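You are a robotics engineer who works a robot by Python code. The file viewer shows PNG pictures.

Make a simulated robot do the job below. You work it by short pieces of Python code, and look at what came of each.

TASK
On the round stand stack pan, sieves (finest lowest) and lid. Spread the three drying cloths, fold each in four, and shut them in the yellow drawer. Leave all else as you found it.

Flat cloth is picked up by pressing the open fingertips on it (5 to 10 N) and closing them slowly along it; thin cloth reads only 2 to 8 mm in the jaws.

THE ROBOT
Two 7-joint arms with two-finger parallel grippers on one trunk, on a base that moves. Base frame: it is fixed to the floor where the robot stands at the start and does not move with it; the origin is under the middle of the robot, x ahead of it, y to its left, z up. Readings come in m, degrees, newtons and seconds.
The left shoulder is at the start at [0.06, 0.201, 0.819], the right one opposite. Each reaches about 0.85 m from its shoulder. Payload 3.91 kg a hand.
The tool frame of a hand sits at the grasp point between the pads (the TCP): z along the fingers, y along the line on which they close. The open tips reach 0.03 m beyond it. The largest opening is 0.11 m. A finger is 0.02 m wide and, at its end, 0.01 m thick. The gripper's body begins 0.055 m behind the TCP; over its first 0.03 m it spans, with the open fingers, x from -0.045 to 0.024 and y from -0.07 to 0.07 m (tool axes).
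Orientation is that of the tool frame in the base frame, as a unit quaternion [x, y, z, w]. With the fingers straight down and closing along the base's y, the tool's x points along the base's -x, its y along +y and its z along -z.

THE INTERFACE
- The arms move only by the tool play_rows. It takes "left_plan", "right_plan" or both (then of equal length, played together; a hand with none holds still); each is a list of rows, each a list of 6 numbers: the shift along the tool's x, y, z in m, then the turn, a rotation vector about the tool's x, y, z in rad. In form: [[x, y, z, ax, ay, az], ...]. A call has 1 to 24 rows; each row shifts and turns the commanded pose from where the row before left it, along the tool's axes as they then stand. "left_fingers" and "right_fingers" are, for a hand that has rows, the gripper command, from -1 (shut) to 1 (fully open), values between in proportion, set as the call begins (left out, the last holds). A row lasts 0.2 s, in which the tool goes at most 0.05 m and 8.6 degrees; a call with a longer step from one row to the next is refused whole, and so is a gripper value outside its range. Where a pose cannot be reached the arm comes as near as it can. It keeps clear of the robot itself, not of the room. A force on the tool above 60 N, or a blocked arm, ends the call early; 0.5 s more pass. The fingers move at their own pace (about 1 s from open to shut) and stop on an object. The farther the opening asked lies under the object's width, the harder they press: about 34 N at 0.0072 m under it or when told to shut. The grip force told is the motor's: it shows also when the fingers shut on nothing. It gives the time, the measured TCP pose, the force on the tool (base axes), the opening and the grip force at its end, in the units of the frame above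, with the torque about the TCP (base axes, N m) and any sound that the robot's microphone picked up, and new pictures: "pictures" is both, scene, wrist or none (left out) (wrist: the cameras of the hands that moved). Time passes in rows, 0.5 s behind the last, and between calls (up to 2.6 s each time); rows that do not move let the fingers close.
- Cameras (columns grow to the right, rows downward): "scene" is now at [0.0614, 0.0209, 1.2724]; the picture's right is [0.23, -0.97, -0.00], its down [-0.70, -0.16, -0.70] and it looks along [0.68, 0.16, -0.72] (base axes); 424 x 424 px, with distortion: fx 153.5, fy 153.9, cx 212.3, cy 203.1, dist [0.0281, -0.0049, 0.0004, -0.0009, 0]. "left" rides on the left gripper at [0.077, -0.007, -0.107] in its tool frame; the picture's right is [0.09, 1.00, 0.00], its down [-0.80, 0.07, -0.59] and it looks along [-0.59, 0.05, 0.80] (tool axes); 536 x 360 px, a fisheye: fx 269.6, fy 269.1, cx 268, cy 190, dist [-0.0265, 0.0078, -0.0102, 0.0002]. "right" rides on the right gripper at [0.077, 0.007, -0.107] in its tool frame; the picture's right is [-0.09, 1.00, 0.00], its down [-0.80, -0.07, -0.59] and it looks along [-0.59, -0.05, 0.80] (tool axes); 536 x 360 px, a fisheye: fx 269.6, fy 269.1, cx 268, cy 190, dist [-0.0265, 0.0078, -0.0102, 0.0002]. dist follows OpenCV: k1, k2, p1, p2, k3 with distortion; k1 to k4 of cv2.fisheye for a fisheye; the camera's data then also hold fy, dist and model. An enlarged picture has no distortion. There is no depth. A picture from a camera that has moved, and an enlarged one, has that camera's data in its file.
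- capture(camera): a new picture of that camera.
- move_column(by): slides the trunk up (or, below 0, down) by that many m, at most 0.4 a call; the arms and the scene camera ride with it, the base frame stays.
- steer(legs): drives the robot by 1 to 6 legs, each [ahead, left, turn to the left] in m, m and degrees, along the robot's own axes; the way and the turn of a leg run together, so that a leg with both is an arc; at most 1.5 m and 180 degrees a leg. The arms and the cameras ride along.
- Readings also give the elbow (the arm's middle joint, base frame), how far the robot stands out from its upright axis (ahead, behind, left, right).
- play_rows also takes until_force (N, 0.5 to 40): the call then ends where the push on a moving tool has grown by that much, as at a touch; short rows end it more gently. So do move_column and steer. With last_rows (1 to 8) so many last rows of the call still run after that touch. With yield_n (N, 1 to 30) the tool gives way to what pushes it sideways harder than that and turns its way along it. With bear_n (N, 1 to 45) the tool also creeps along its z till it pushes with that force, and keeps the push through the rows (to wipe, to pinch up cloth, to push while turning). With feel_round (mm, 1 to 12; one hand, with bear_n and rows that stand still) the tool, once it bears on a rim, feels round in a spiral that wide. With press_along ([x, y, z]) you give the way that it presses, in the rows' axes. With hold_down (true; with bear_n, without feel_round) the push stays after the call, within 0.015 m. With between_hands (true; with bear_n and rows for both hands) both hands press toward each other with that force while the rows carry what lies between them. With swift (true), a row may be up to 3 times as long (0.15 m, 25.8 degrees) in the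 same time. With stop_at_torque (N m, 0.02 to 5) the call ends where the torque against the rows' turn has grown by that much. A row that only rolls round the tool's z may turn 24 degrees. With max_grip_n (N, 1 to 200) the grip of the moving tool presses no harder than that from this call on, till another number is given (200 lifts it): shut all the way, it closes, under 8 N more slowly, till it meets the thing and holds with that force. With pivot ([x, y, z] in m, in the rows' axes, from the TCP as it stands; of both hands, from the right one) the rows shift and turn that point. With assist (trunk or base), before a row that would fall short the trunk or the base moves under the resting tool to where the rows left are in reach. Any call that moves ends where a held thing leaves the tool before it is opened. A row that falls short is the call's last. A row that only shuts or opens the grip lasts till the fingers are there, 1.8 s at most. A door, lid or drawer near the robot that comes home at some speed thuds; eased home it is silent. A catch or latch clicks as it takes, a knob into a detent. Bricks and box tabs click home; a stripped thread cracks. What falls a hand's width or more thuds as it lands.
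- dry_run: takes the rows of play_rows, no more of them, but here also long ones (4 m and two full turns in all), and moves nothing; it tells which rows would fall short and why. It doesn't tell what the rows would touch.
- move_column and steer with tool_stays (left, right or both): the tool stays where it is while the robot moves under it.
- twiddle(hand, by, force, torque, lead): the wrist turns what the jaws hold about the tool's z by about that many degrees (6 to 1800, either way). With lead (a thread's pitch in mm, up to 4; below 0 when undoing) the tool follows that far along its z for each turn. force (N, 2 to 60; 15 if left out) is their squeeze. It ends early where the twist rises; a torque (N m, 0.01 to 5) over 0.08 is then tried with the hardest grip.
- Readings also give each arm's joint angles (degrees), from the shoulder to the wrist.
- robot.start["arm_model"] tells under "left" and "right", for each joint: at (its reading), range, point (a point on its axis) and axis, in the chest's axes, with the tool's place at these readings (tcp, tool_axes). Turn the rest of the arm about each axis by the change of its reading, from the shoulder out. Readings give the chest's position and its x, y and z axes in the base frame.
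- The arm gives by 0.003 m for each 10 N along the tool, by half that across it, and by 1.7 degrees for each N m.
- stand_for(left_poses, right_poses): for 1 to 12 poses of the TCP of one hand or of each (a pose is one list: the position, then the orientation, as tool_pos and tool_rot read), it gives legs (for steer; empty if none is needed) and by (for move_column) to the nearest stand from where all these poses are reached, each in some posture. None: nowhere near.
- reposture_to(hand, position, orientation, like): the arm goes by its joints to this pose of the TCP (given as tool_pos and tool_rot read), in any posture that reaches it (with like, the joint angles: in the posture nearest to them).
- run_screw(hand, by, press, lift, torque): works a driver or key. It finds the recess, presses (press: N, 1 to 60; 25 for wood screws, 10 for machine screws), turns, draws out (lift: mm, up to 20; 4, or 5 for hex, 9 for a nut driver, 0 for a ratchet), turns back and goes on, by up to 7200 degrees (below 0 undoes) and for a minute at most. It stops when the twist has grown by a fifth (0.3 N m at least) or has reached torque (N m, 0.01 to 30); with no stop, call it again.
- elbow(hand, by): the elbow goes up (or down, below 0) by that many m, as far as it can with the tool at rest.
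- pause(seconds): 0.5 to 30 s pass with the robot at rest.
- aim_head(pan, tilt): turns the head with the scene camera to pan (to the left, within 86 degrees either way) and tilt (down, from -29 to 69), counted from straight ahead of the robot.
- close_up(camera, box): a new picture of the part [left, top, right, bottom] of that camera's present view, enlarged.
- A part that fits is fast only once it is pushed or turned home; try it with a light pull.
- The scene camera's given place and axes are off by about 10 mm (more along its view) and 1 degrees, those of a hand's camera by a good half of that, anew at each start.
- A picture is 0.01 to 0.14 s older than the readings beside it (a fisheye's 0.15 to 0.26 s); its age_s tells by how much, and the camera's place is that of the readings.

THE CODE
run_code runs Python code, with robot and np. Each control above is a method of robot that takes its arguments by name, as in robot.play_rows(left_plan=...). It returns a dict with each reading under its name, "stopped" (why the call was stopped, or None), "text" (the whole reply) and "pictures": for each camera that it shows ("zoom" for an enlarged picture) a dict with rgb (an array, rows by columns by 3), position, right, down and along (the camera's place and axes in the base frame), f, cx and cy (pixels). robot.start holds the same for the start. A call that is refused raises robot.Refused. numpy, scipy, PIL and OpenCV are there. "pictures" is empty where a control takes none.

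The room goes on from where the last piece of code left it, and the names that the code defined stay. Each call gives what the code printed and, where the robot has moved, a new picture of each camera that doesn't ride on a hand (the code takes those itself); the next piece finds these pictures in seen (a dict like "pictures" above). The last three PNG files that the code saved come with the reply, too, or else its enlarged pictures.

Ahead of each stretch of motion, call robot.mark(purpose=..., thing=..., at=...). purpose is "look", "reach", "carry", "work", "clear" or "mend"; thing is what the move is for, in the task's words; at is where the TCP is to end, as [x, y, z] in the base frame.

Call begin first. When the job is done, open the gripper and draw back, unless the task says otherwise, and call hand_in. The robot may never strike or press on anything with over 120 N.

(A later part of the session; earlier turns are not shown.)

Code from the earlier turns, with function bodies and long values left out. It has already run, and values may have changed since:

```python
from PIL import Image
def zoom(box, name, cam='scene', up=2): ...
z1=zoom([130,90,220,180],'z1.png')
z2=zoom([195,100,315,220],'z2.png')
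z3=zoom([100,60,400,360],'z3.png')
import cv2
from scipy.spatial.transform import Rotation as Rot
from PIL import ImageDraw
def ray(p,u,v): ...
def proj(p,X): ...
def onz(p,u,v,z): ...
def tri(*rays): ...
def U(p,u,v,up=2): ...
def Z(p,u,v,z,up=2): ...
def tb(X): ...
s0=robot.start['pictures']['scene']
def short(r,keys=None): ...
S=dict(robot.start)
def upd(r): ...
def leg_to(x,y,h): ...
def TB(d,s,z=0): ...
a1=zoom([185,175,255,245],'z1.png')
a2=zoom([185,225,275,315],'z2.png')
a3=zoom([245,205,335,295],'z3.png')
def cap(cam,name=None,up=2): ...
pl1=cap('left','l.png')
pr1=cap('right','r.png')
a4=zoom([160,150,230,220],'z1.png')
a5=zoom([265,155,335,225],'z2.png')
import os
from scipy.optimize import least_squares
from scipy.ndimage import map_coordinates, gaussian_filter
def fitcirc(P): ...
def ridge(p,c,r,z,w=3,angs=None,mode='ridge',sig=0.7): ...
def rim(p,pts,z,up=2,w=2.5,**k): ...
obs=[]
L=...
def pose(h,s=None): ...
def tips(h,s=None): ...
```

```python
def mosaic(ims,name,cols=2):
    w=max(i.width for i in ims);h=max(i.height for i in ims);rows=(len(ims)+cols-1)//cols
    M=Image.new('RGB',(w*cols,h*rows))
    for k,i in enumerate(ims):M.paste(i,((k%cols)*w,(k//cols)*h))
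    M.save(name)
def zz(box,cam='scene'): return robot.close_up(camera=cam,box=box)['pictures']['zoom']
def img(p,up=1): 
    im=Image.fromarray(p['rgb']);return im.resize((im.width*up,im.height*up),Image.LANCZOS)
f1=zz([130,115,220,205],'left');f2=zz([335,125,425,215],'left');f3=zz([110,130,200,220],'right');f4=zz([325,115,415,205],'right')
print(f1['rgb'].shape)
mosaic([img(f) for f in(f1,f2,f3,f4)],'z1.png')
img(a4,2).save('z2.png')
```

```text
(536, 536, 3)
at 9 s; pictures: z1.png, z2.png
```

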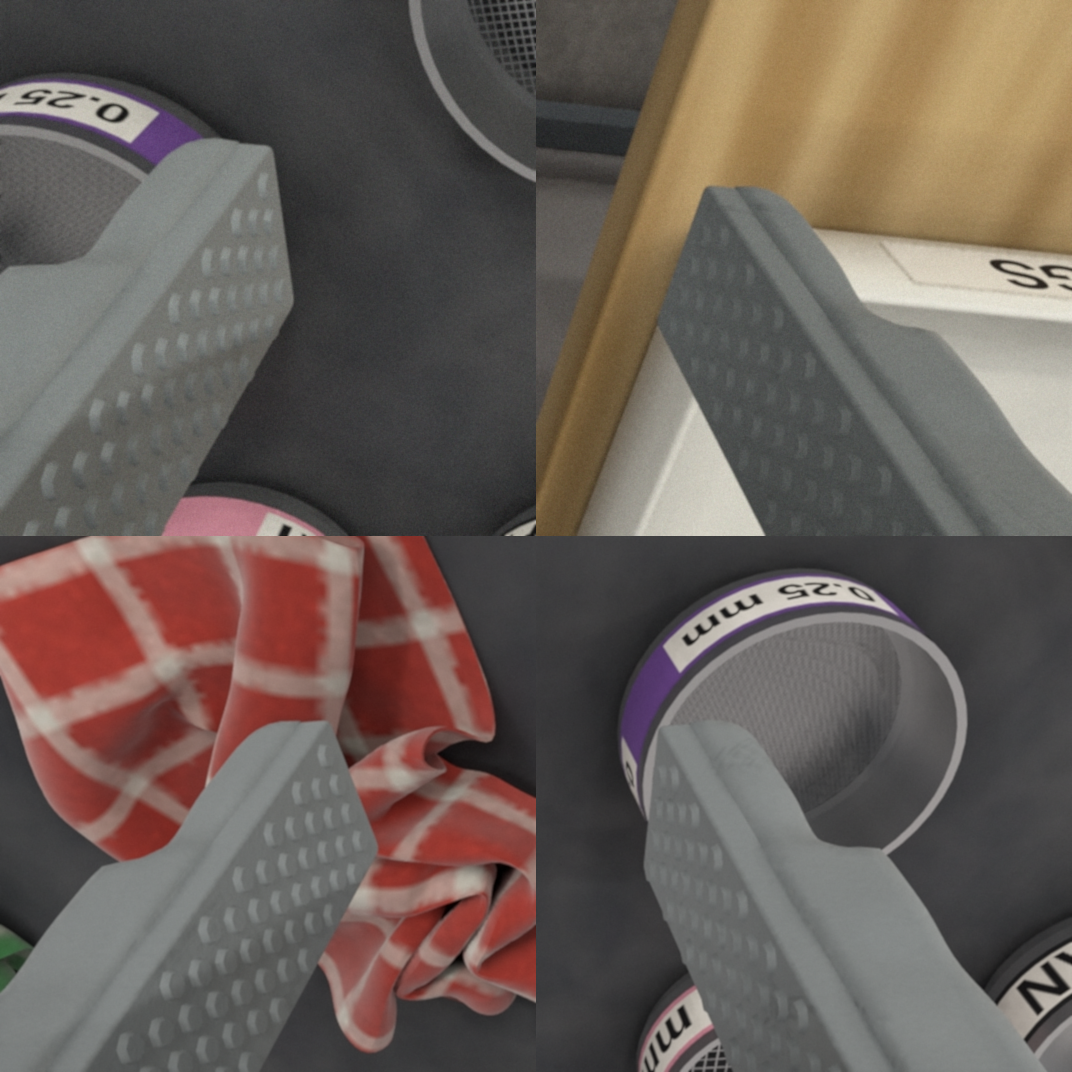

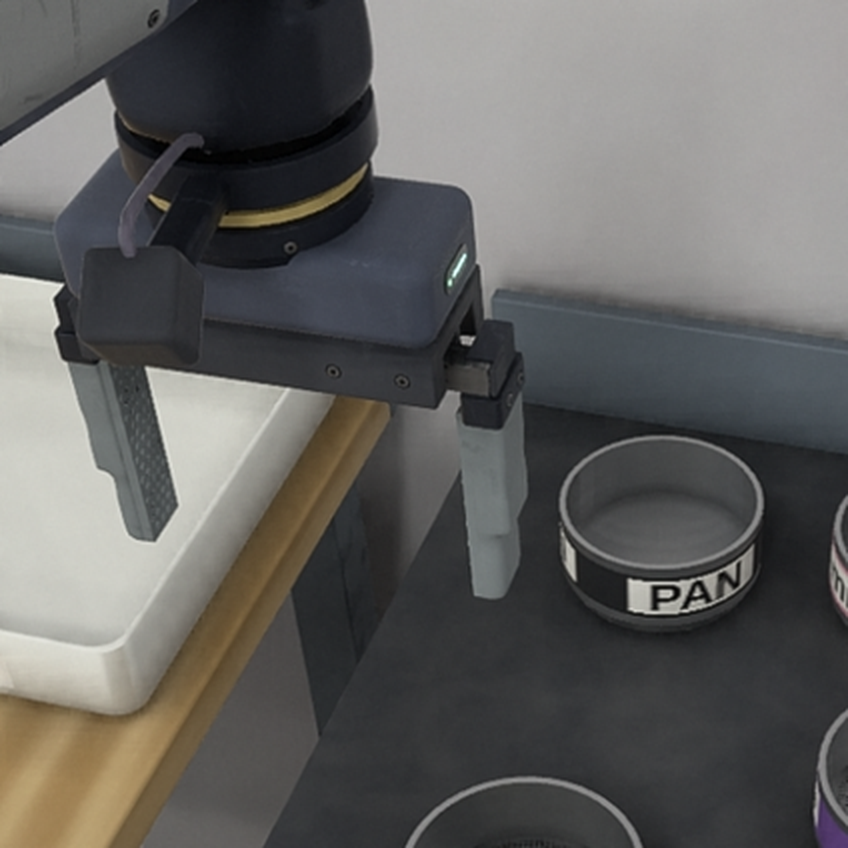

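```python
CAL={'s':np.zeros(6),'l':np.zeros(6),'r':np.zeros(6)}
def corr(p,c):
    M=np.c_[p['right'],p['down'],p['along']];u,_,vt=np.linalg.svd(M);M=u@vt
    M2=M@Rot.from_rotvec(c[3:]).as_matrix();q=dict(p)
    q['position']=p['position']+M@c[:3];q['right'],q['down'],q['along']=M2.T;return q
def camrays(p,E):
    M=np.c_[p['right'],p['down'],p['along']];return np.array([np.linalg.solve(M,ray(p,*q)[1]) for q in E])
# sharp hand-camera rims
obs=[o for o in obs if o[2]=='s']
for nm,p0,cam,box,pts in [('2',pl1,'l',[185,55,285,155],[(398,212),(472,143),(547,210),(472,284)]),('.5',pl1,'l',[155,0,255,100],[(323,8),(345,45),(390,61),(440,50),(475,18)]),('pan',pl1,'l',[185,170,285,270],[(409,465),(430,437),(465,428),(500,437),(521,470)]),
 ('2',pr1,'r',[410,50,500,140],[(873,200),(918,143),(957,195),(912,251)]),('.25',pr1,'r',[325,100,415,190],[(697,277),(745,240),(802,288),(785,330)]),('1',pr1,'r',[155,0,245,90],[(324,8),(345,52),(388,67),(435,53),(463,15)]),('.5',pr1,'r',[390,0,480,90],[(827,10),(848,55),(890,74),(920,57),(929,25)]),('pan',pr1,'r',[385,160,475,250],[(832,408),(875,376),(899,400),(880,435),(855,449)])]:
    p=zz(box,{'l':'left','r':'right'}[cam]); c,rr=fitcirc([Z(p0,*q,.85) for q in pts])
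    for it in range(2):
        g=dict(p);g['rgb']=cv2.resize(p['rgb'],None,fx=1/3,fy=1/3,interpolation=cv2.INTER_AREA);k=g['rgb'].shape[0]/p['rgb'].shape[0]
        g['f']=p['f']*k;g['cx']=(p['cx']+.5)*k-.5;g['cy']=(p['cy']+.5)*k-.5
        E=ridge(g,c,rr,.85,3);P=np.array([onz(g,*q,.85) for q in E])
        res=least_squares(lambda x:np.hypot(*(P[:,:2]-x[:2]).T)-x[2],[*c,rr],loss='cauchy',f_scale=.0004);c,rr=res.x[:2],res.x[2]
    ok=abs(res.fun)<.0007;print(nm,cam,ok.sum(),len(E),c,round(rr,4));obs.append((nm,g,cam,E[ok]))
for nm,pts in [('pan',[(244,247),(305,221),(369,235),(310,260)]),('2',[(17,345),(90,308),(164,323),(100,357)]),('4',[(385,268),(450,239),(511,254),(450,280)])]:
    E,c,rr=rim(z1,pts,.85,w=1.5);print(nm,'s0',len(E),c,rr);obs.append((nm,z1,'s',E))
h2=lambda u,v:((u+.5)/2-.5,(v+.5)/2-.5)
g=.055
toolobs=[('left',f1,'l',(272,146),[.01,-g,.03]),('left',f1,'l',(293,302),[-.01,-g,.03]),('left',f2,'l',(172,187),[.01,g,.03]),('left',f2,'l',(122,322),[-.01,g,.03]),
('right',f3,'r',(328,186),[.01,-g,.03]),('right',f3,'r',(377,314),[-.01,-g,.03]),('right',f4,'r',(125,190),[.01,g,.03]),('right',f4,'r',(108,332),[-.01,g,.03]),
('left',a4,'s',h2(155,541),[.01,g,.03]),('left',a4,'s',h2(178,505),[-.01,g,.03]),('left',a4,'s',h2(472,596),[.01,-g,.03]),
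('right',a5,'s',h2(124,581),[.01,g,.03]),('right',a5,'s',h2(548,650),[.01,-g,.03]),('right',a5,'s',h2(533,602),[-.01,-g,.03])]
screw=[('left',a4,'s',h2(333,371),-1,0),('left',a4,'s',h2(402,381),-1,1),('right',a5,'s',h2(272,355),1,1),('right',a5,'s',h2(362,367),1,0),('right',a5,'s',h2(684,410),-1,1),
('left',pl1,'l',h2(201,490),-1,1),('left',pl1,'l',h2(348,513),-1,0),('left',pl1,'l',h2(760,533),1,0),('left',pl1,'l',h2(880,527),1,1),
('right',pr1,'r',h2(181,530),-1,1),('right',pr1,'r',h2(283,538),-1,0),('right',pr1,'r',h2(643,531),1,0),('right',pr1,'r',h2(793,513),1,1)]
names=['pan','.25','.5','1','2','4'];S1=dict(S)
ob2=[(nm,p,cam,camrays(p,E)) for nm,p,cam,E in obs]
def unpack(x): return {'s':x[:6],'l':x[6:12],'r':x[12:18]},x[18:30].reshape(6,2),x[30],x[31],x[32:36],x[36:38]
def resid(x,show=False):
    C,cen,zr,rad,sc,tp=unpack(x);R_=[]
    for k,m in(('s',1),('l',.6),('r',.6)): R_+=list(C[k]/(m*np.array([.007,.007,.014,.012,.012,.012])))
    R_+=[tp[0]/.001,tp[1]/.001]
    for nm,p,cam,D in ob2:
        q=corr(p,C[cam]);d=D@np.array([q['right'],q['down'],q['along']]);P=q['position']+d*((zr-q['position'][2])/d[:,2:3])
        rr=(np.hypot(*(P[:,:2]-cen[names.index(nm)]).T)-rad)
        if show:print(nm,cam,round(rr.mean()*1e3,2),round(rr.std()*1e3,2))
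        R_+=list(rr/(.002 if p is not z1 else .008))
    for h,p,cam,uv,X in toolobs:
        P,R=pose(h,S1);q=corr(p,C[cam]);X=np.array(X)+[np.sign(X[0])*tp[0],0,tp[1]];X=P+R.apply(X);rr=(proj(q,X)[0]-uv)/p['f']*np.linalg.norm(X-q['position'])
        if show:print('tip',cam,rr*1e3)
        R_+=list(rr/.0007)
    for h,p,cam,uv,sg,o in screw:
        P,R=pose(h,S1);q=corr(p,C[cam]);X=P+R.apply([sc[0],sg*sc[1+o],sc[3]]);rr=(proj(q,X)[0]-uv)/p['f']*np.linalg.norm(X-q['position'])
        if show:print('screw',cam,rr*1e3)
        R_+=list(rr/.0007)
    return np.array(R_)
x0=np.r_[np.zeros(18),1.3415,.7391,1.15,.61,.913,.785,.818,.408,1.09,.803,1.316,.591,.85,.054,.024,.036,.056,-.062,0,0]
sol=least_squares(resid,x0,x_scale=.01);resid(sol.x,True);print(unpack(sol.x))
```

```text
2 l 59 59 [1.0877 0.8059] 0.059
.5 l 18 27 [0.8911 0.7866] 0.0617
pan l 16 26 [1.3568 0.744 ] 0.0597
2 r 60 60 [1.0958 0.8442] 0.0578
.25 r 41 43 [1.1631 0.637 ] 0.0578
1 r 32 32 [0.8071 0.4159] 0.0579
.5 r 51 51 [0.9043 0.8222] 0.0581
pan r 44 49 [1.3708 0.7806] 0.0571
pan s0 40 [1.373 0.76 ] 0.053634579588899105
2 s0 50 [1.1228 0.8243] 0.0528637480132026
4 s0 41 [1.3518 0.6156] 0.05282666765536316
pan s -0.32 0.36
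4 s -0.16 0.16
.25 s -0.14 0.18
2 s -0.05 0.41
.5 s 0.04 0.12
1 s 0.21 0.2
2 l 0.5 0.97
.5 l 1.15 1.02
pan l 3.25 1.0
2 r -0.35 0.61
.25 r -0.16 0.17
1 r -0.12 0.36
.5 r -0.2 0.21
pan r -0.87 0.6
pan s 0.91 0.87
2 s -0.06 0.38
4 s -0.01 0.81
tip l [0.6176 0.0287]
tip l [ 0.8755 -0.1904]
tip l [-0.8581 -0.8199]
tip l [-0.7266 -0.8901]
tip r [ 0.0184 -0.3887]
tip r [ 0.2605 -0.2362]
tip r [-0.2137 -0.2672]
tip r [ 0.0807 -0.1438]
tip s [-0.6757  0.161 ]
tip s [-0.519  -0.0781]
tip s [-1.0084 -0.633 ]
tip s [ 1.4992 -0.0359]
tip s [-0.8854 -1.2082]
tip s [-0.1804 -1.3739]
screw s [0.1632 0.4774]
screw s [0.0896 0.4922]
screw s [0.4069 0.5472]
screw s [0.3425 0.5877]
screw s [0.7402 0.8128]
screw l [0.9535 0.8192]
screw l [0.2734 0.5996]
screw l [-0.5861  0.5009]
screw l [-0.9705  0.4756]
screw r [-0.5093  0.1701]
screw r [-0.5748  0.1234]
screw r [0.6728 0.0532]
screw r [0.6342 0.0099]
({'s': array([ 0.0023, -0.0113, -0.0081,  0.0076, -0.017 , -0.003 ]), 'l': array([-0.0011, -0.0004,  0.0067, -0.0084, -0.0032, -0.0006]), 'r': array([ 0.0089, -0.0025,  0.0029, -0.0037, -0.0082, -0.    ])}, array([[1.3209, 0.7543],
       [1.1364, 0.6276],
       [0.9067, 0.7928],
       [0.8183, 0.4313],
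       [1.0775, 0.8114],
       [1.2973, 0.6117]]), np.float64(0.893403332612625), np.float64(0.05162735712465154), array([ 0.0224,  0.0256,  0.0462, -0.0625]), array([-0.0004, -0.    ]))
at 9 s; pictures: 034_zoom.png, 035_zoom.png, 036_zoom.png
```

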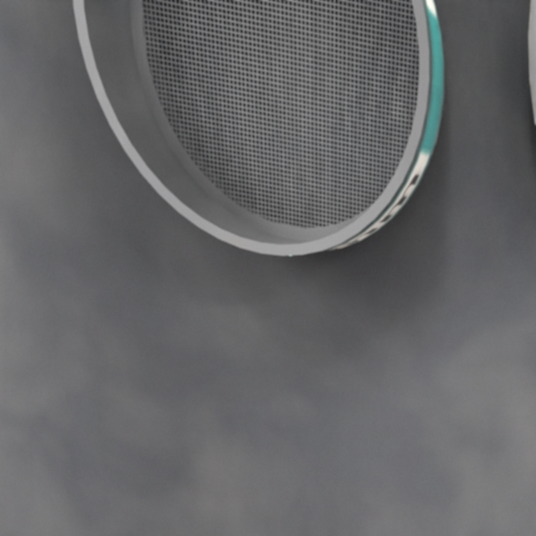

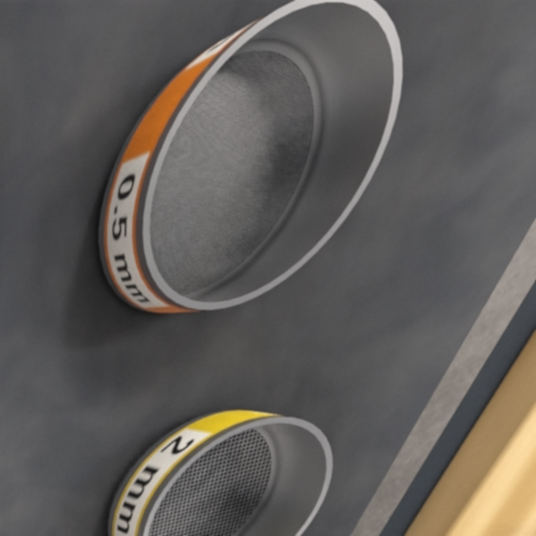

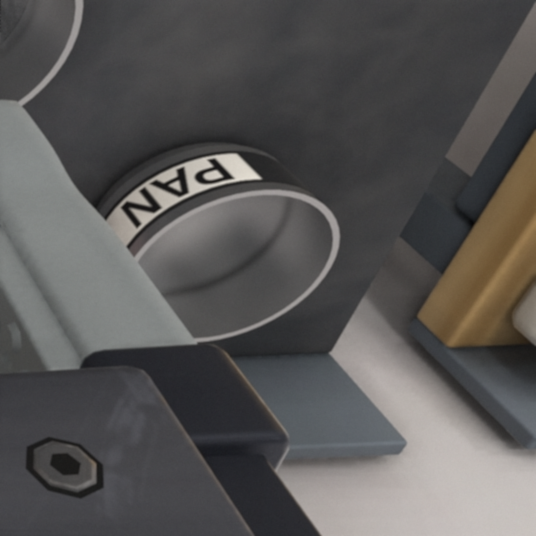

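```python
ob2=[o for o in ob2 if not(o[0]=='pan' and o[2]=='l')]
sol=least_squares(resid,sol.x,x_scale=.01,loss='soft_l1');C,cen,ZR,RAD,sc,tp=unpack(sol.x);print(C,cen,ZR,RAD,sc,tp)
CAL=dict(C)
cs=lambda p:corr(p,CAL['s']);cl=lambda p:corr(p,CAL['l']);cr=lambda p:corr(p,CAL['r'])
print('knob',tri(U(cs(a3),262,151),U(cr(pr1),531,307),U(cl(pl1),126,314)))
print('redcorner',tri(U(cs(a3),560,384),U(cr(pr1),350,218),U(cs(z2),55,315),U(cl(pl1),38,229)))
print('redcorner2',tri(U(cs(a3),416,94),U(cr(pr1),444,380),U(cl(pl1),106,366)))
b1=zz([225,95,315,185],'right');b2=zz([250,0,380,130],'right');b3=zz([40,0,140,100],'left');b4=zz([35,110,115,190],'left')
mosaic([img(f) for f in(b1,b2,b3,b4)],'z1.png')
b5=zz([222,240,280,298]);b6=zz([255,207,290,242]);b7=zz([200,178,235,213]);b8=zz([220,198,255,233])
mosaic([img(f) for f in(b5,b6,b7,b8)],'z2.png')
```

```text
{'s': array([ 0.0041, -0.0096, -0.0083,  0.0104, -0.0201, -0.0039]), 'l': array([-0.0014,  0.0013,  0.0082,  0.005 , -0.0011, -0.005 ]), 'r': array([ 0.0083, -0.0025,  0.0021, -0.0036, -0.0031, -0.0002])} [[1.319  0.7554]
 [1.1343 0.6289]
 [0.9053 0.7927]
 [0.8183 0.4332]
 [1.0748 0.8121]
 [1.2951 0.6135]] 0.8969639304168208 0.05129985387045335 [ 0.0222  0.0254  0.0461 -0.0624] [-0.0004 -0.    ]
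knob (array([1.0992, 0.4434, 0.8786]), [0.0013, 0.0011, 0.0005])
redcorner (array([0.975 , 0.3141, 0.8491]), [0.0009, 0.0003, 0.0004, 0.0016])
redcorner2 (array([1.1677, 0.3262, 0.8486]), [0.0019, 0.0009, 0.0011])
at 9 s; pictures: z1.png, z2.png
```

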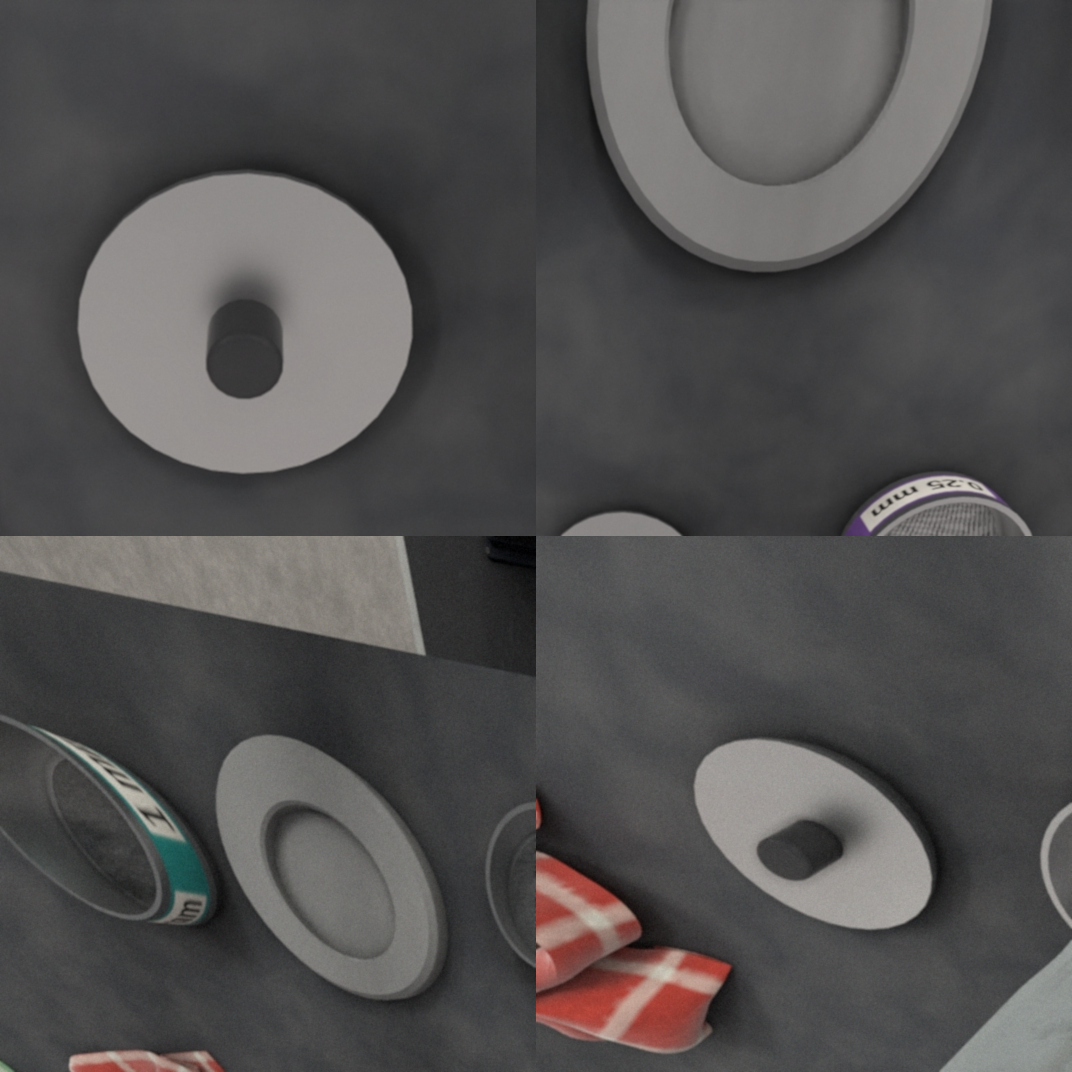

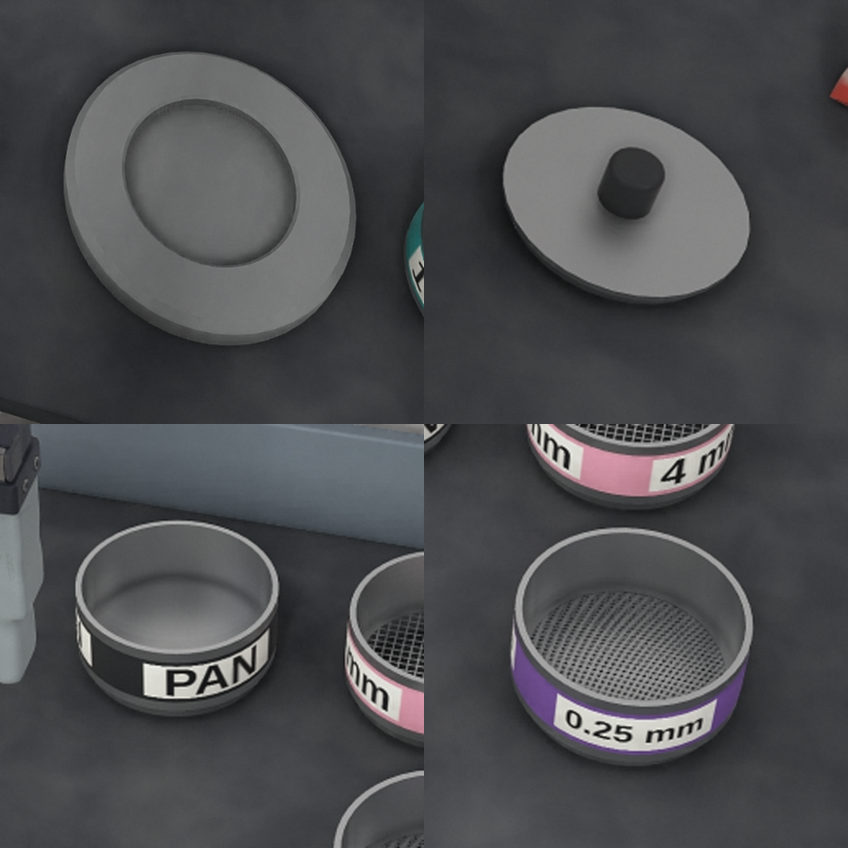

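```python
def circ3(views,z0):
    # views: list of (pic, pts)
    def f(x):
        return np.concatenate([[np.hypot(*(onz(p,*q,x[2])[:2]-x[:2]))-x[3] for q in pts] for p,pts in views])
    c,rr=fitcirc([onz(views[0][0],*q,z0) for q in views[0][1]])
    s=least_squares(f,[*c,z0,rr],x_scale=.01);return s.x,s.fun*1e3
print('recess',circ3([(cs(b5),[(123,168),(200,99),(299,198),(225,267),(150,230),(265,125)]),(cr(b2),[(129,40),(239,185),(378,20),(165,145),(335,135)]),(cl(b3),[(260,299),(288,264),(395,384),(368,422)])],.86))
print('standtop',circ3([(cs(b5),[(70,160),(190,53),(351,210),(230,335)]),(cr(b2),[(62,30),(232,262),(443,20)]),(cl(b3),[(217,265),(264,200),(435,405),(385,459)])],.86))
print('lid',circ3([(cs(b6),[(79,175),(170,107),(326,222),(232,296)]),(cr(b1),[(79,325),(245,174),(412,322),(245,473)]),(cl(b4),[(159,246),(224,205),(396,345),(336,393)])],.86))
print('knobtop',circ3([(cs(b6),[(183,167),(211,147),(241,171),(212,190)]),(cr(b1),[(207,365),(244,334),(283,365),(245,398)])],.88))
H=.845
E=[Z(cs(a2),*q,H) for q in [(0,550),(424,678),(847,805)]]+[onz(cl(b3),*q,H) for q in [(0,35),(535,140)]]+[Z(cs(z3),*q,H) for q in [(696,463),(490,397),(300,338)]]
E=np.array(E);print(E);k=np.polyfit(E[:,1],E[:,0],1);print(k,np.degrees(np.arctan(k[0])),np.polyval(k,E[:,1])-E[:,0])
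print('backleft',Z(cs(a1),195,100,H),Z(cs(a1),847,203,H),Z(cs(a1),0,470,H))
# band, skirt of the sieves seen from the front
p=cs(b8);c=cen[1]
im=img(p,3);d=ImageDraw.Draw(im)
for rr,z,col in [(.0528,ZR,'red'),(.0498,ZR,'red'),(.0528,.856,'yellow'),(.0485,H,'cyan')]:
    for q in proj(p,[[c[0]+rr*np.cos(a),c[1]+rr*np.sin(a),z] for a in np.arange(0,6.28,.15)]):
        q=(q+.5)*3-.5;d.ellipse([q[0]-1.5,q[1]-1.5,q[0]+1.5,q[1]+1.5],fill=col)
im.save('z1.png')
```

```text
recess (array([0.8686, 0.5928, 0.8713, 0.0511]), array([-0.3919, -1.6389,  0.9621,  0.3358, -1.1619,  0.1708,  0.4808,  0.058 ,  0.7136, -1.0146,  1.5952,  0.0642, -0.4462,  0.4542, -0.1815]))
standtop (array([0.8682, 0.5929, 0.8658, 0.0827]), array([-0.7035,  1.8347,  0.1802,  1.9194, -2.9079,  0.0069, -2.0803,  0.8549,  0.0634,  0.9149, -0.0828]))
lid (array([1.1005, 0.4429, 0.8592, 0.053 ]), array([-0.3192, -0.8831,  0.9758,  0.5189, -0.9519, -0.0003,  0.7468,  0.057 ,  0.2696, -0.8975,  0.0795,  0.4044]))
knobtop (array([1.1014, 0.4429, 0.8786, 0.012 ]), array([ 0.0474,  0.0616,  1.0752,  0.7868, -0.8196, -1.0133,  0.3363, -0.4744]))
[[ 0.7945  0.8723  0.845 ]
 [ 0.7482  0.6872  0.845 ]
 [ 0.7073  0.5227  0.845 ]
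 [ 0.6946  0.4668  0.845 ]
 [ 0.7785  0.8079  0.845 ]
 [ 0.4973 -0.3437  0.845 ]
 [ 0.5594 -0.102   0.845 ]
 [ 0.632   0.1987  0.845 ]]
[0.2425 0.5822] 13.630102705369849 [-0.0008  0.0007  0.0017  0.0008 -0.0004  0.0016 -0.0019 -0.0016]
backleft [1.4679 0.8554 0.845 ] [1.3773 0.4817 0.845 ] [1.1738 0.9292 0.845 ]
at 9 s; pictures: z1.png
```

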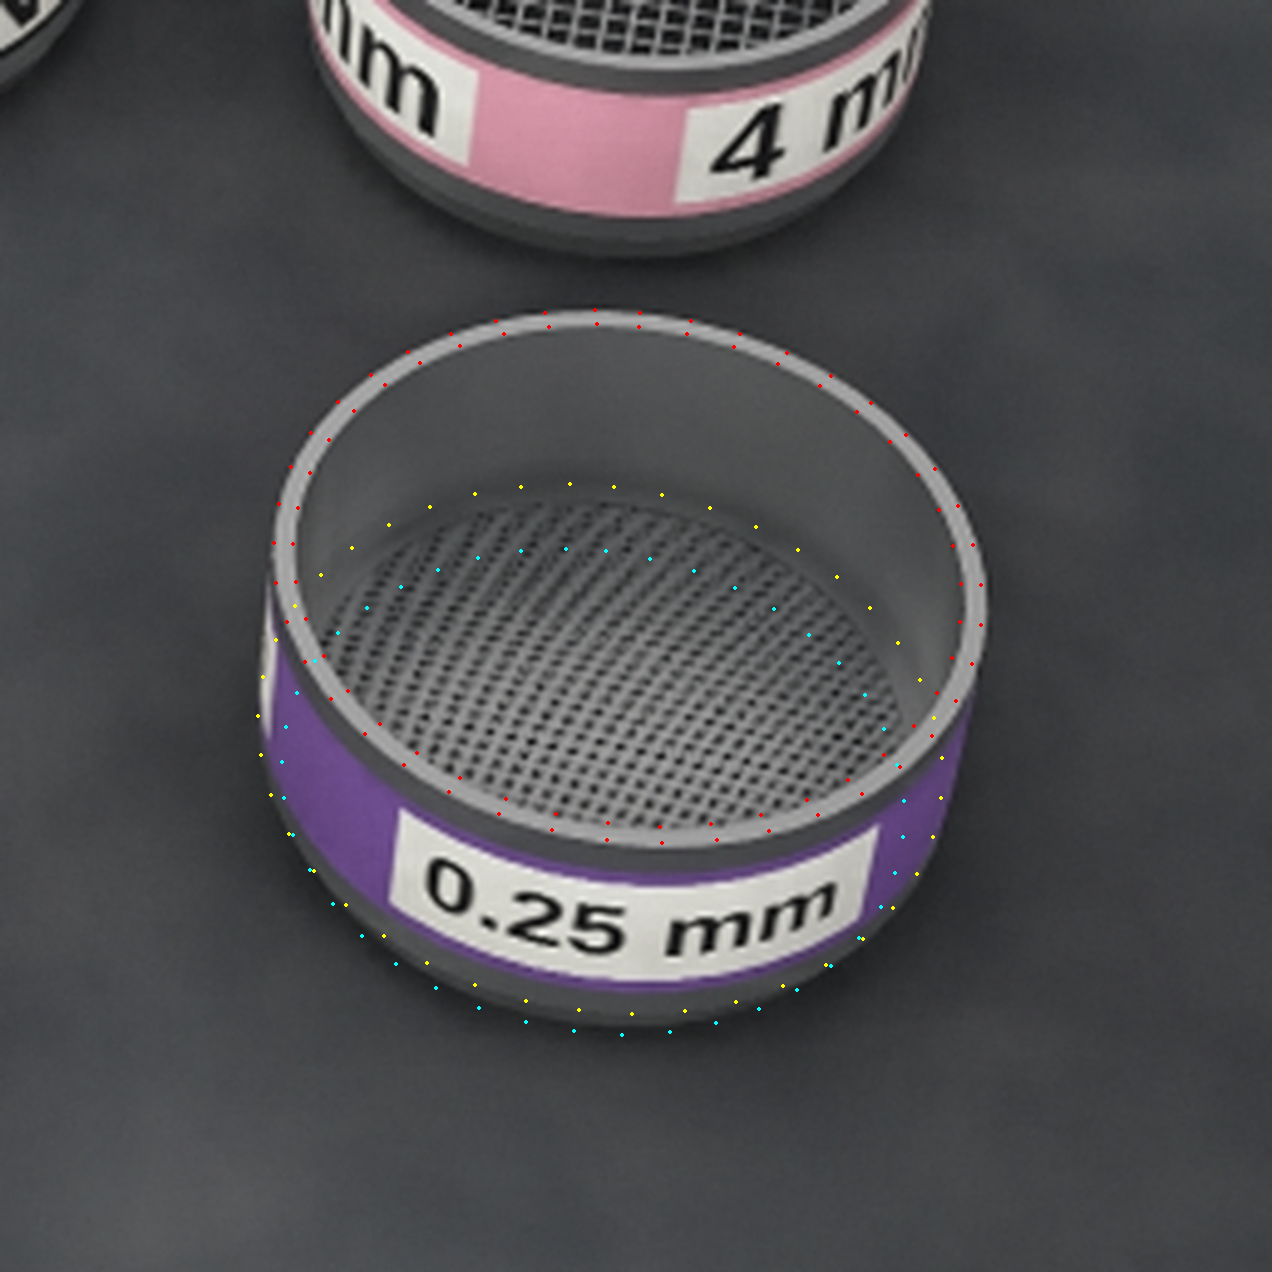

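```python
from scipy.spatial.transform import Slerp
TH=-13.63;th=np.radians(TH); n=np.array([np.cos(th),np.sin(th),0]); e=np.array([-np.sin(th),np.cos(th),0]); O=np.array([0.4989,-0.3437,0]);UP=np.array([0,0,1.])
def down(yaw,tilt=0,roll=0):
    # yaw relative to the table; tilt>0: fingers lean forward (away from camera side); roll about tool x
    return Rot.from_euler('z',TH+yaw,degrees=True)*Rot.from_quat([0,1,0,0])*Rot.from_euler('y',-tilt,degrees=True)*Rot.from_euler('x',roll,degrees=True)
def fg(w): return float(np.clip(-1+2*w/.11,-1,1))
def dense(P0,R0,wps,blend=.04):
    Ps=[np.array(P0,float)];Rs=[R0];Bs=[0]
    for w in wps:
        Ps.append(np.array(w[0],float));Rs.append(w[1] if len(w)>1 and w[1] is not None else Rs[-1]);Bs.append(w[2] if len(w)>2 else blend)
    N=len(Ps);L=[np.linalg.norm(Ps[i+1]-Ps[i]) for i in range(N-1)]
    sl=Slerp(np.arange(N),Rot.concatenate(Rs))
    us=np.linspace(0,N-1,200*(N-1)+1);P=np.array([np.interp(us,np.arange(N),np.array(Ps)[:,k]) for k in range(3)]).T
    for i in range(1,N-1):
        if min(L[i-1],L[i])<1e-6 or Bs[i]<=0:continue
        a=min(Bs[i]/L[i-1],.5);b=min(Bs[i]/L[i],.5);m=(us>i-a)&(us<i+b);t=((us[m]-(i-a))/(a+b))[:,None]
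        A=Ps[i]+a*(Ps[i-1]-Ps[i]);B=Ps[i]+b*(Ps[i+1]-Ps[i]);P[m]=(1-t)**2*A+2*t*(1-t)*Ps[i]+t*t*B
    return P,sl(us)
def cost(P,R,v,w):
    c=np.maximum(np.linalg.norm(np.diff(P,axis=0),axis=1)/v,(R[:-1].inv()*R[1:]).magnitude()/np.radians(w));return np.r_[0,np.cumsum(c+1e-9)]
def profile(N,ei=True,eo=True):
    s=np.ones(N)
    if N>=3:
        if ei:s[0]=.5
        if eo:s[-1]=.35
    if N>=6 and eo:s[-2]=.7
    return np.r_[0,np.cumsum(s)]
def torows(P,R):
    return [[*map(float,R[i].inv().apply(P[i+1]-P[i])),*map(float,(R[i].inv()*R[i+1]).as_rotvec())] for i in range(len(P)-1)]
def plan(v=.046,w=8,ei=True,eo=True,N=None,blend=.04,**hands):
    D={h:dense(*pose(h),wp,blend) for h,wp in hands.items()};Cc={h:cost(*D[h],v,w) for h in D};T=max(c[-1] for c in Cc.values())
    if N is None:
        N=1
        while profile(N,ei,eo)[-1]<T:N+=1
    pf=profile(N,ei,eo);pf=pf/pf[-1];out={}
    for h,(P,R) in D.items():
        ix=np.interp(pf*Cc[h][-1],Cc[h],np.arange(len(P)));PP=np.array([np.interp(ix,np.arange(len(P)),P[:,k]) for k in range(3)]).T
        out[h+'_plan']=torows(PP,Slerp(np.arange(len(P)),R)(np.clip(ix,0,len(P)-1)))
    return out
def rep(r,hs=('left','right')):
    print('t',r.get('clock'),'stopped:',r['stopped'])
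    for h in hs:
        P,R=pose(h);print('  ',h,'tb',tb(P),'gap',r[h+'_finger_gap'],'F',r[h+'_wrist_force'],'T',r[h+'_ft_torque'],'j',r[h+'_joint angles'])
    known=('clock','left_','right_','trunk','robot x','stands out','chest','head pan')
    for ln in r['text'].split('\n'):
        if not ln.startswith(known):print('   >',ln)
def play(pl,pre=0,post=0,lf=None,rf=None,quiet=False,**k):
    pl={a:[[0.]*6]*pre+b+[[0.]*6]*post for a,b in pl.items()}
    hs=[a[:-5] for a in pl];N=len(next(iter(pl.values())))
    if lf is not None:k['left_fingers']=fg(lf)
    if rf is not None:k['right_fingers']=fg(rf)
    for i in range(0,N,24):
        r=upd(robot.play_rows(**{a:b[i:i+24] for a,b in pl.items()},**k))
        if r['stopped']:break
    if not quiet:rep(r,hs)
    return r
def dry(pl):
    r=robot.dry_run(**{a:b[:24] for a,b in pl.items()});print('dry',len(next(iter(pl.values()))),r['text']);return r
def still(*hs,N=1): return {h+'_plan':[[0.]*6]*N for h in hs}
for nm,c in zip(names,cen):print(nm,tb(np.r_[c,0]))
STAND=np.array([.8684,.5928,.867]);print('stand',tb(STAND),'lid',tb(np.array([1.101,.4429,.86])),'robot',tb(np.r_[S['robot x, y, heading'][:2],0]))
sc0=cs(s0)
for z in (.6,.65):print(z,[onz(sc0,*q,z)[:2] for q in [(165,309),(190,307),(215,309),(245,318),(275,337),(290,350),(115,420)]])
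```

```text
pan [0.538  1.2614 0.    ]
.25 [0.3883 1.095  0.    ]
.5 [0.1271 1.2001 0.    ]
1 [0.1273 0.8302 0.    ]
2 [0.2873 1.2589 0.    ]
4 [0.5482 1.1178 0.    ]
stand [0.1384 0.9972 0.867 ] lid [0.3998 0.9063 0.86  ] robot [-0.2397  1.0577  0.    ]
0.6 [array([0.1447, 0.2267]), array([0.1723, 0.1385]), array([0.1885, 0.0462]), array([ 0.1889, -0.0639]), array([ 0.163, -0.165]), array([ 0.1431, -0.2094]), array([-0.1021,  0.2431])]
0.65 [array([0.1388, 0.2114]), array([0.1643, 0.1297]), array([0.1794, 0.0441]), array([ 0.1797, -0.058 ]), array([ 0.1558, -0.1517]), array([ 0.1372, -0.1929]), array([-0.09  ,  0.2266])]
at 9 s; pictures: none, as the robot has not moved
```

```python
P=TB(-0.229,1.0);lg=leg_to(P[0],P[1],TH-14);print(lg)
robot.mark(purpose='reach',thing='pan',at=[1.27,0.765,0.90])
r=upd(robot.steer(legs=[lg]));rep(r);print(r['robot x, y, heading'],tb(np.r_[r['robot x, y, heading'][:2],0]))
```

```text
[0.017196832613236065, -0.056285623867813064, -15.030000000000003]
t 13.5 stopped: stopped in leg 1: the robot was blocked (the scanner: something stands in the base's way); the commanded pose is now the measured one
   left tb [0.2907 1.1237 1.15  ] gap 0.1099 F [-0.3, -0.3, 0.4] T [0.04, -0.03, -0.01] j [-10.4, 20.1, -1.6, 76.7, -19.3, 86.8, 10.6]
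   right tb [0.2118 0.7446 1.1839] gap 0.1099 F [0.1, -0.1, -0.2] T [0.02, 0.01, 0.0] j [-14.6, 25.5, 8.3, 68.4, -22.1, 94.0, 22.4]
   > stops so far: 1
   > stopped in leg 1: the robot was blocked (the scanner: something stands in the base's way); the commanded pose is now the measured one
[0.5083, 0.6837, -26.9] [-0.233   1.0007  0.    ]
at 13 s; pictures: scene
```

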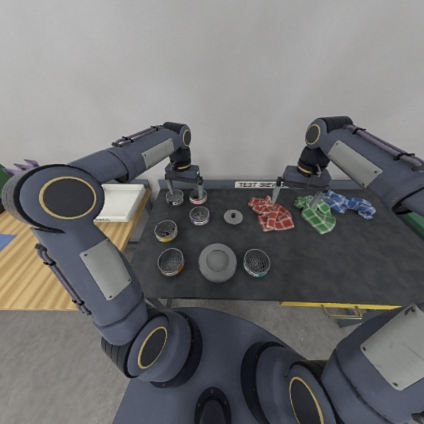

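```python
CN={'s':'scene','l':'left','r':'right'}
def shrink(p,k):
    g=dict(p);g['rgb']=cv2.resize(p['rgb'],None,fx=k,fy=k,interpolation=cv2.INTER_AREA);k=g['rgb'].shape[0]/p['rgb'].shape[0]
    g['f']=p['f']*k;g['cx']=(p['cx']+.5)*k-.5;g['cy']=(p['cy']+.5)*k-.5;return g
def look(cam,pts,mar=1.15,mn=None,full=None):
    p=full or robot.capture(camera=CN[cam])['pictures'][CN[cam]];Hh,W=p['rgb'].shape[:2]
    q=proj(corr(p,CAL[cam]),pts);lo=q.min(0);hi=q.max(0);c=(lo+hi)/2;s=min(max((hi-lo).max()*mar,mn or 30),Hh-1)/2
    c=np.clip(c,[s,s],[W-s,Hh-s]);return zz([float(c[0]-s),float(c[1]-s),float(c[0]+s),float(c[1]+s)],CN[cam])
def ring(c,r,z,N=36): return np.array([[c[0]+r*np.cos(a),c[1]+r*np.sin(a),z] for a in np.linspace(0,2*np.pi,N,endpoint=False)])
def rimobs(cam,c,z,r=None,show=None,tol=.004,mode='ridge',angs=None):
    r=r or RAD;p=look(cam,ring(c,r+.012,z));q=corr(p,CAL[cam]);dist=np.linalg.norm(np.r_[c[:2],z]-q['position'])
    k=min(1,dist/p['f']/.0009);g=shrink(p,k) if k<.95 else p;q=corr(g,CAL[cam]);c=np.array(c[:2])
    for w in (tol/.0009,2):
        E=ridge(q,c,r,z,w,angs=angs,mode=mode);P=np.array([onz(q,*u,z) for u in E])
        res=least_squares(lambda x:np.hypot(*(P[:,:2]-x[:2]).T)-r,c,loss='cauchy',f_scale=.0005);c=res.x
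    ok=abs(res.fun)<.0009;c2,r2=fitcirc(P[ok])
    if show is not None:
        im=img(g).resize((424,424),Image.LANCZOS);d=ImageDraw.Draw(im);kk=424/g['rgb'].shape[0]
        for u,o in zip(E,ok):u=(u+.5)*kk-.5;d.ellipse([u[0]-1,u[1]-1,u[0]+1,u[1]+1],fill='lime' if o else 'red')
        show.append(im)
    return dict(c=c,c2=c2,r2=r2,n=int(ok.sum()),g=g,E=E[ok],cam=cam)
sh=[];new=[]
for cam,nms in(('s',['.25','.5','1','2','pan']),('l',['.25','2','.5']),('r',['.25','2','1','4'])):
    for nm in nms:
        try:
            o=rimobs(cam,cen[names.index(nm)],ZR,show=sh);print(cam,nm,o['n'],(o['c']-cen[names.index(nm)])*1e3,round(o['r2'],4));new.append((nm,o))
        except Exception as ex:print(cam,nm,'fail',ex)
mosaic(sh,'z1.png',4)
```

```text
s .25 60 [-0.5369 -0.6436] 0.0514
s .5 60 [ 0.3718 -0.3255] 0.0514
s 1 60 [-0.0807 -0.2756] 0.0515
s 2 60 [ 0.4243 -0.2591] 0.0513
s pan 57 [ 0.4377 -0.3187] 0.0511
l .25 60 [-0.8196 -0.3474] 0.0511
l 2 60 [-0.5904 -0.4537] 0.0514
l .5 fail too many indices for array: array is 1-dimensional, but 2 were indexed
r .25 60 [0.5311 0.137 ] 0.0515
r 2 60 [0.1651 0.7261] 0.0516
r 1 34 [-0.0209 -0.0475] 0.0515
r 4 57 [0.8927 0.0708] 0.0515
at 13 s; pictures: z1.png
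```

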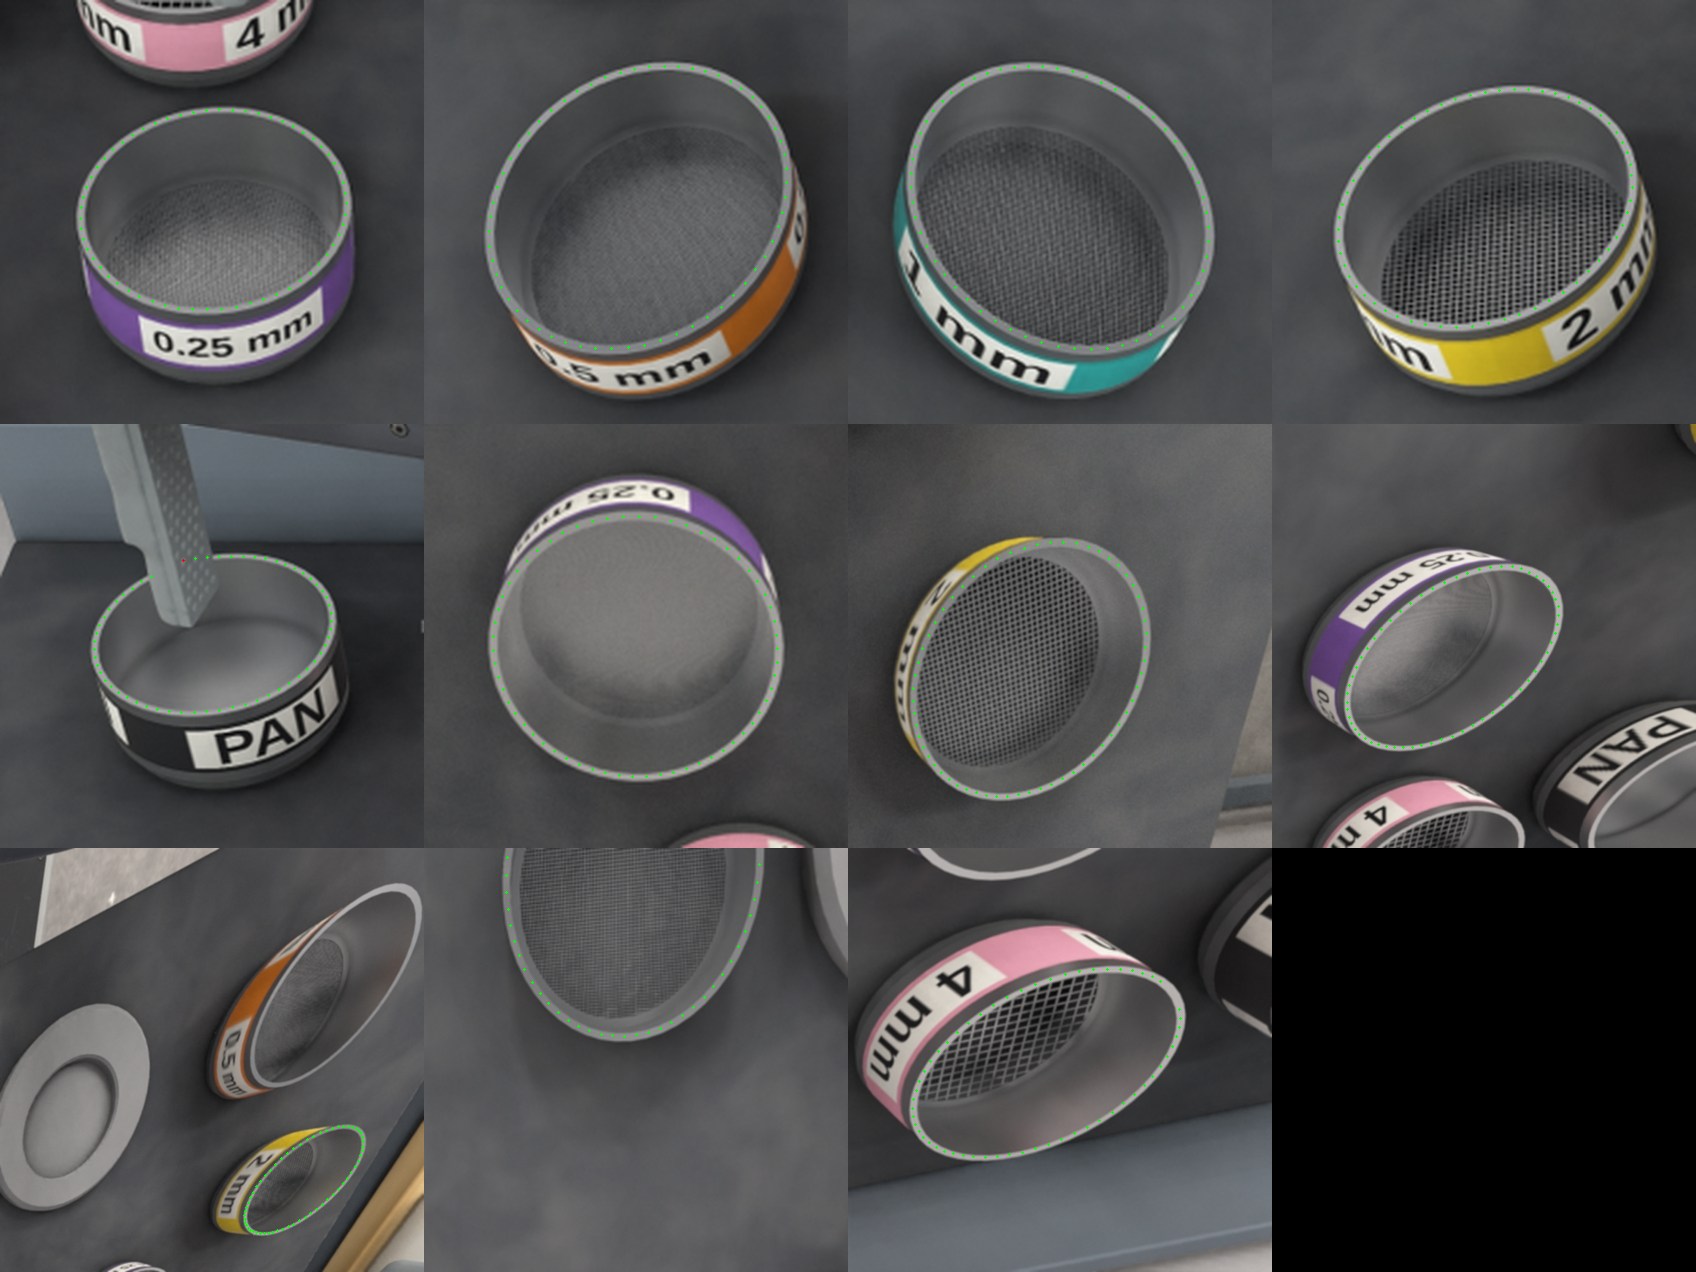

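```python
for nm,o in new: ob2.append((nm,o['g'],o['cam'],camrays(o['g'],o['E'])))
sol=least_squares(resid,sol.x,x_scale=.01,loss='soft_l1');C,cen,ZR,RAD,sc,tp=unpack(sol.x);print(C,cen,ZR,RAD);CAL=dict(C)
ps=look('s',ring(STAND,.085,.865));prr=look('r',ring(STAND,.085,.865))
ims=[]
for p,c in((ps,'s'),(prr,'r')):
    q=corr(p,CAL[c]);k=848/p['rgb'].shape[0];im=img(p).resize((848,848),Image.LANCZOS);d=ImageDraw.Draw(im)
    for rr,z,col in[(.0505,.866,'red'),(.083,.866,'yellow')]:
        for u in proj(q,ring(STAND,rr,z,24)):u=(u+.5)*k-.5;d.ellipse([u[0]-1,u[1]-1,u[0]+1,u[1]+1],fill=col)
    ims.append(im)
mosaic(ims,'z1.png')
def pinch(c,yaw,side=1,z=None):
    R=down(yaw);return np.r_[c[:2],(ZR if z is None else z)+.002]+side*RAD*R.apply([0,1,0]),R
G,Rg=pinch(cen[0],80)
pl=plan(left=[(G+UP*.08,Rg),(G,Rg)]);dry(pl)
```

```text
{'s': array([ 0.0033, -0.0095, -0.0085,  0.0103, -0.0187, -0.0042]), 'l': array([-0.0013,  0.0011,  0.0081,  0.0031, -0.0017, -0.004 ]), 'r': array([ 0.0086, -0.0026,  0.0021, -0.0041, -0.0049, -0.0007])} [[1.3194 0.7548]
 [1.1345 0.6283]
 [0.9055 0.7924]
 [0.8181 0.4326]
 [1.0751 0.8117]
 [1.2957 0.6128]] 0.8963816602574812 0.05137778312835222
dry 16 every row is in reach
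at 13 s; pictures: scene, z1.png
```

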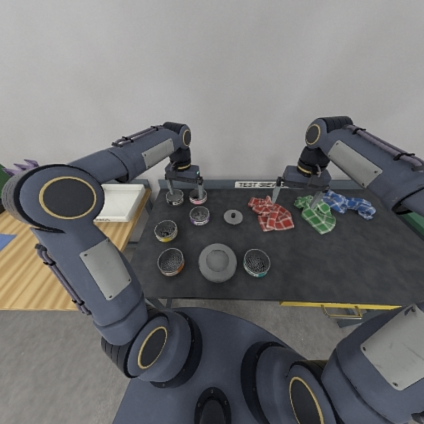

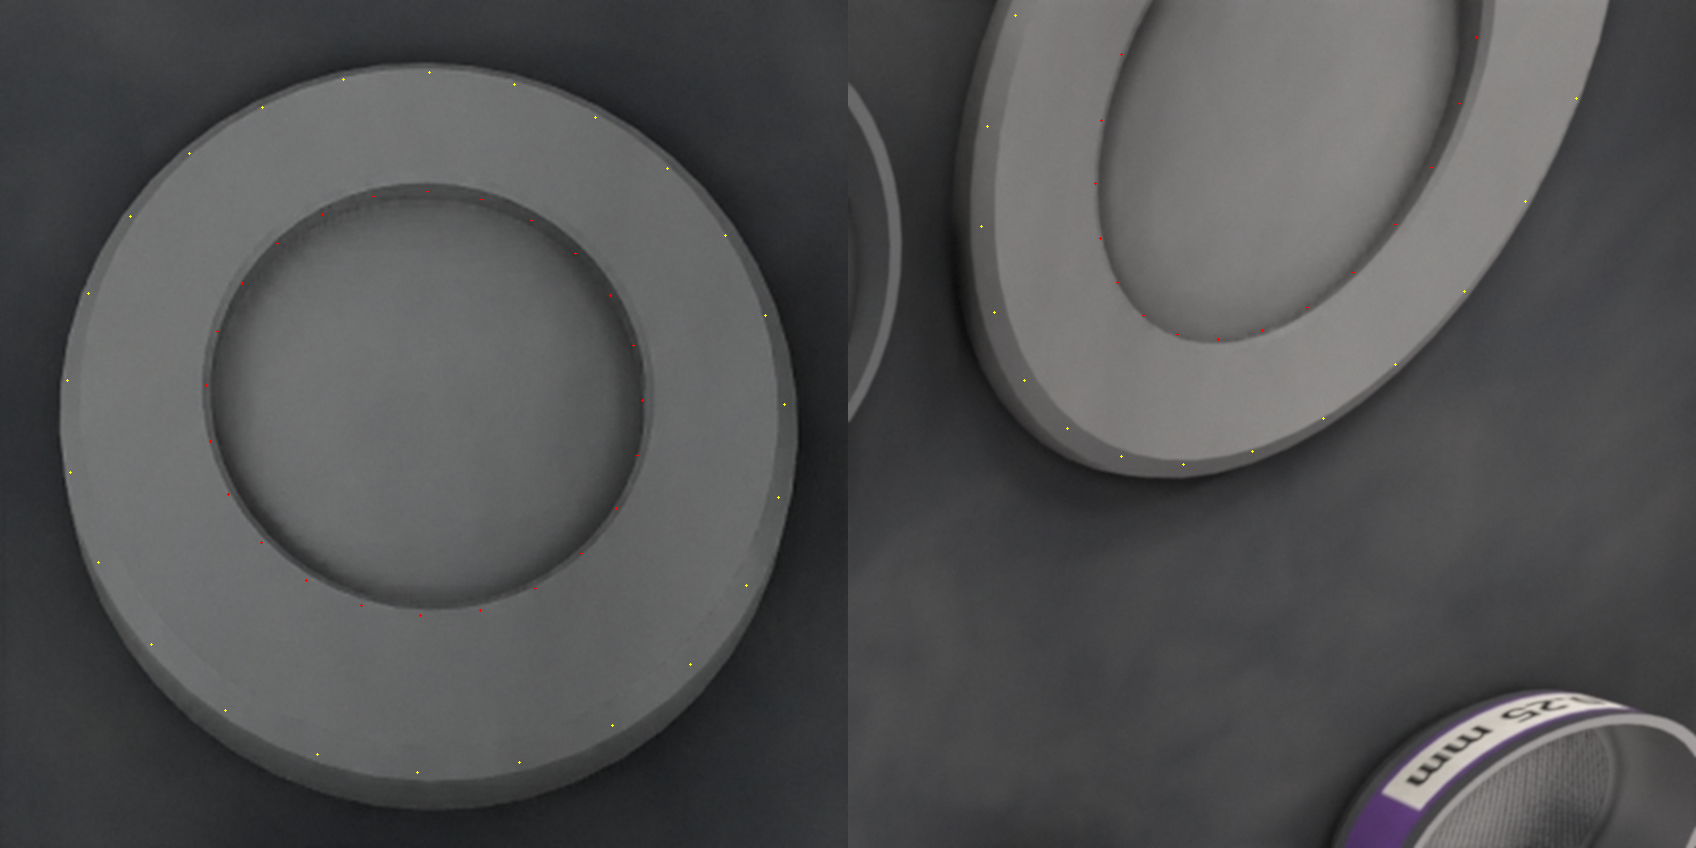

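```python
k1=424/848;k2=536/848
A=lambda pts:[((u+.5)*k1-.5,(v+.5)*k1-.5) for u,v in pts];B=lambda pts:[((u-848+.5)*k2-.5,(v+.5)*k2-.5) for u,v in pts]
x1=circ3([(cs(ps),A([(203,387),(428,183),(654,390),(432,610)])),(cr(prr),B([(1099,185),(1215,344),(1494,20),(1150,0)]))],.87);print(x1)
x2=circ3([(cs(ps),A([(80,405),(779,410),(430,70)])),(cr(prr),B([(994,200),(1185,457),(1033,0)]))],.87);print(x2)
robot.mark(purpose='reach',thing='pan',at=G.tolist())
r=play(pl,lf=.034)
pw=cap('left','l.png')
```

```text
(array([0.8681, 0.5924, 0.8712, 0.0512]), array([ 0.2386, -1.1084,  1.0321, -0.2083, -0.2161,  0.5589,  0.2998, -0.5966]))
(array([0.8683, 0.5918, 0.8715, 0.0803]), array([-0.0369, -0.0901,  0.0386, -0.0645,  0.0204,  0.1325]))
t 17.8 stopped: None
   left tb [0.4878 1.2692 0.899 ] gap 0.0343 F [0.1, 0.4, 0.0] T [-0.06, 0.02, 0.01] j [13.0, 63.6, -18.8, 35.3, -1.7, 75.0, 73.0]
   > left joints allow a turn about the tool's z of: [250.0, -110.0]
   > stops so far: 1
at 18 s; pictures: scene, l.png
```

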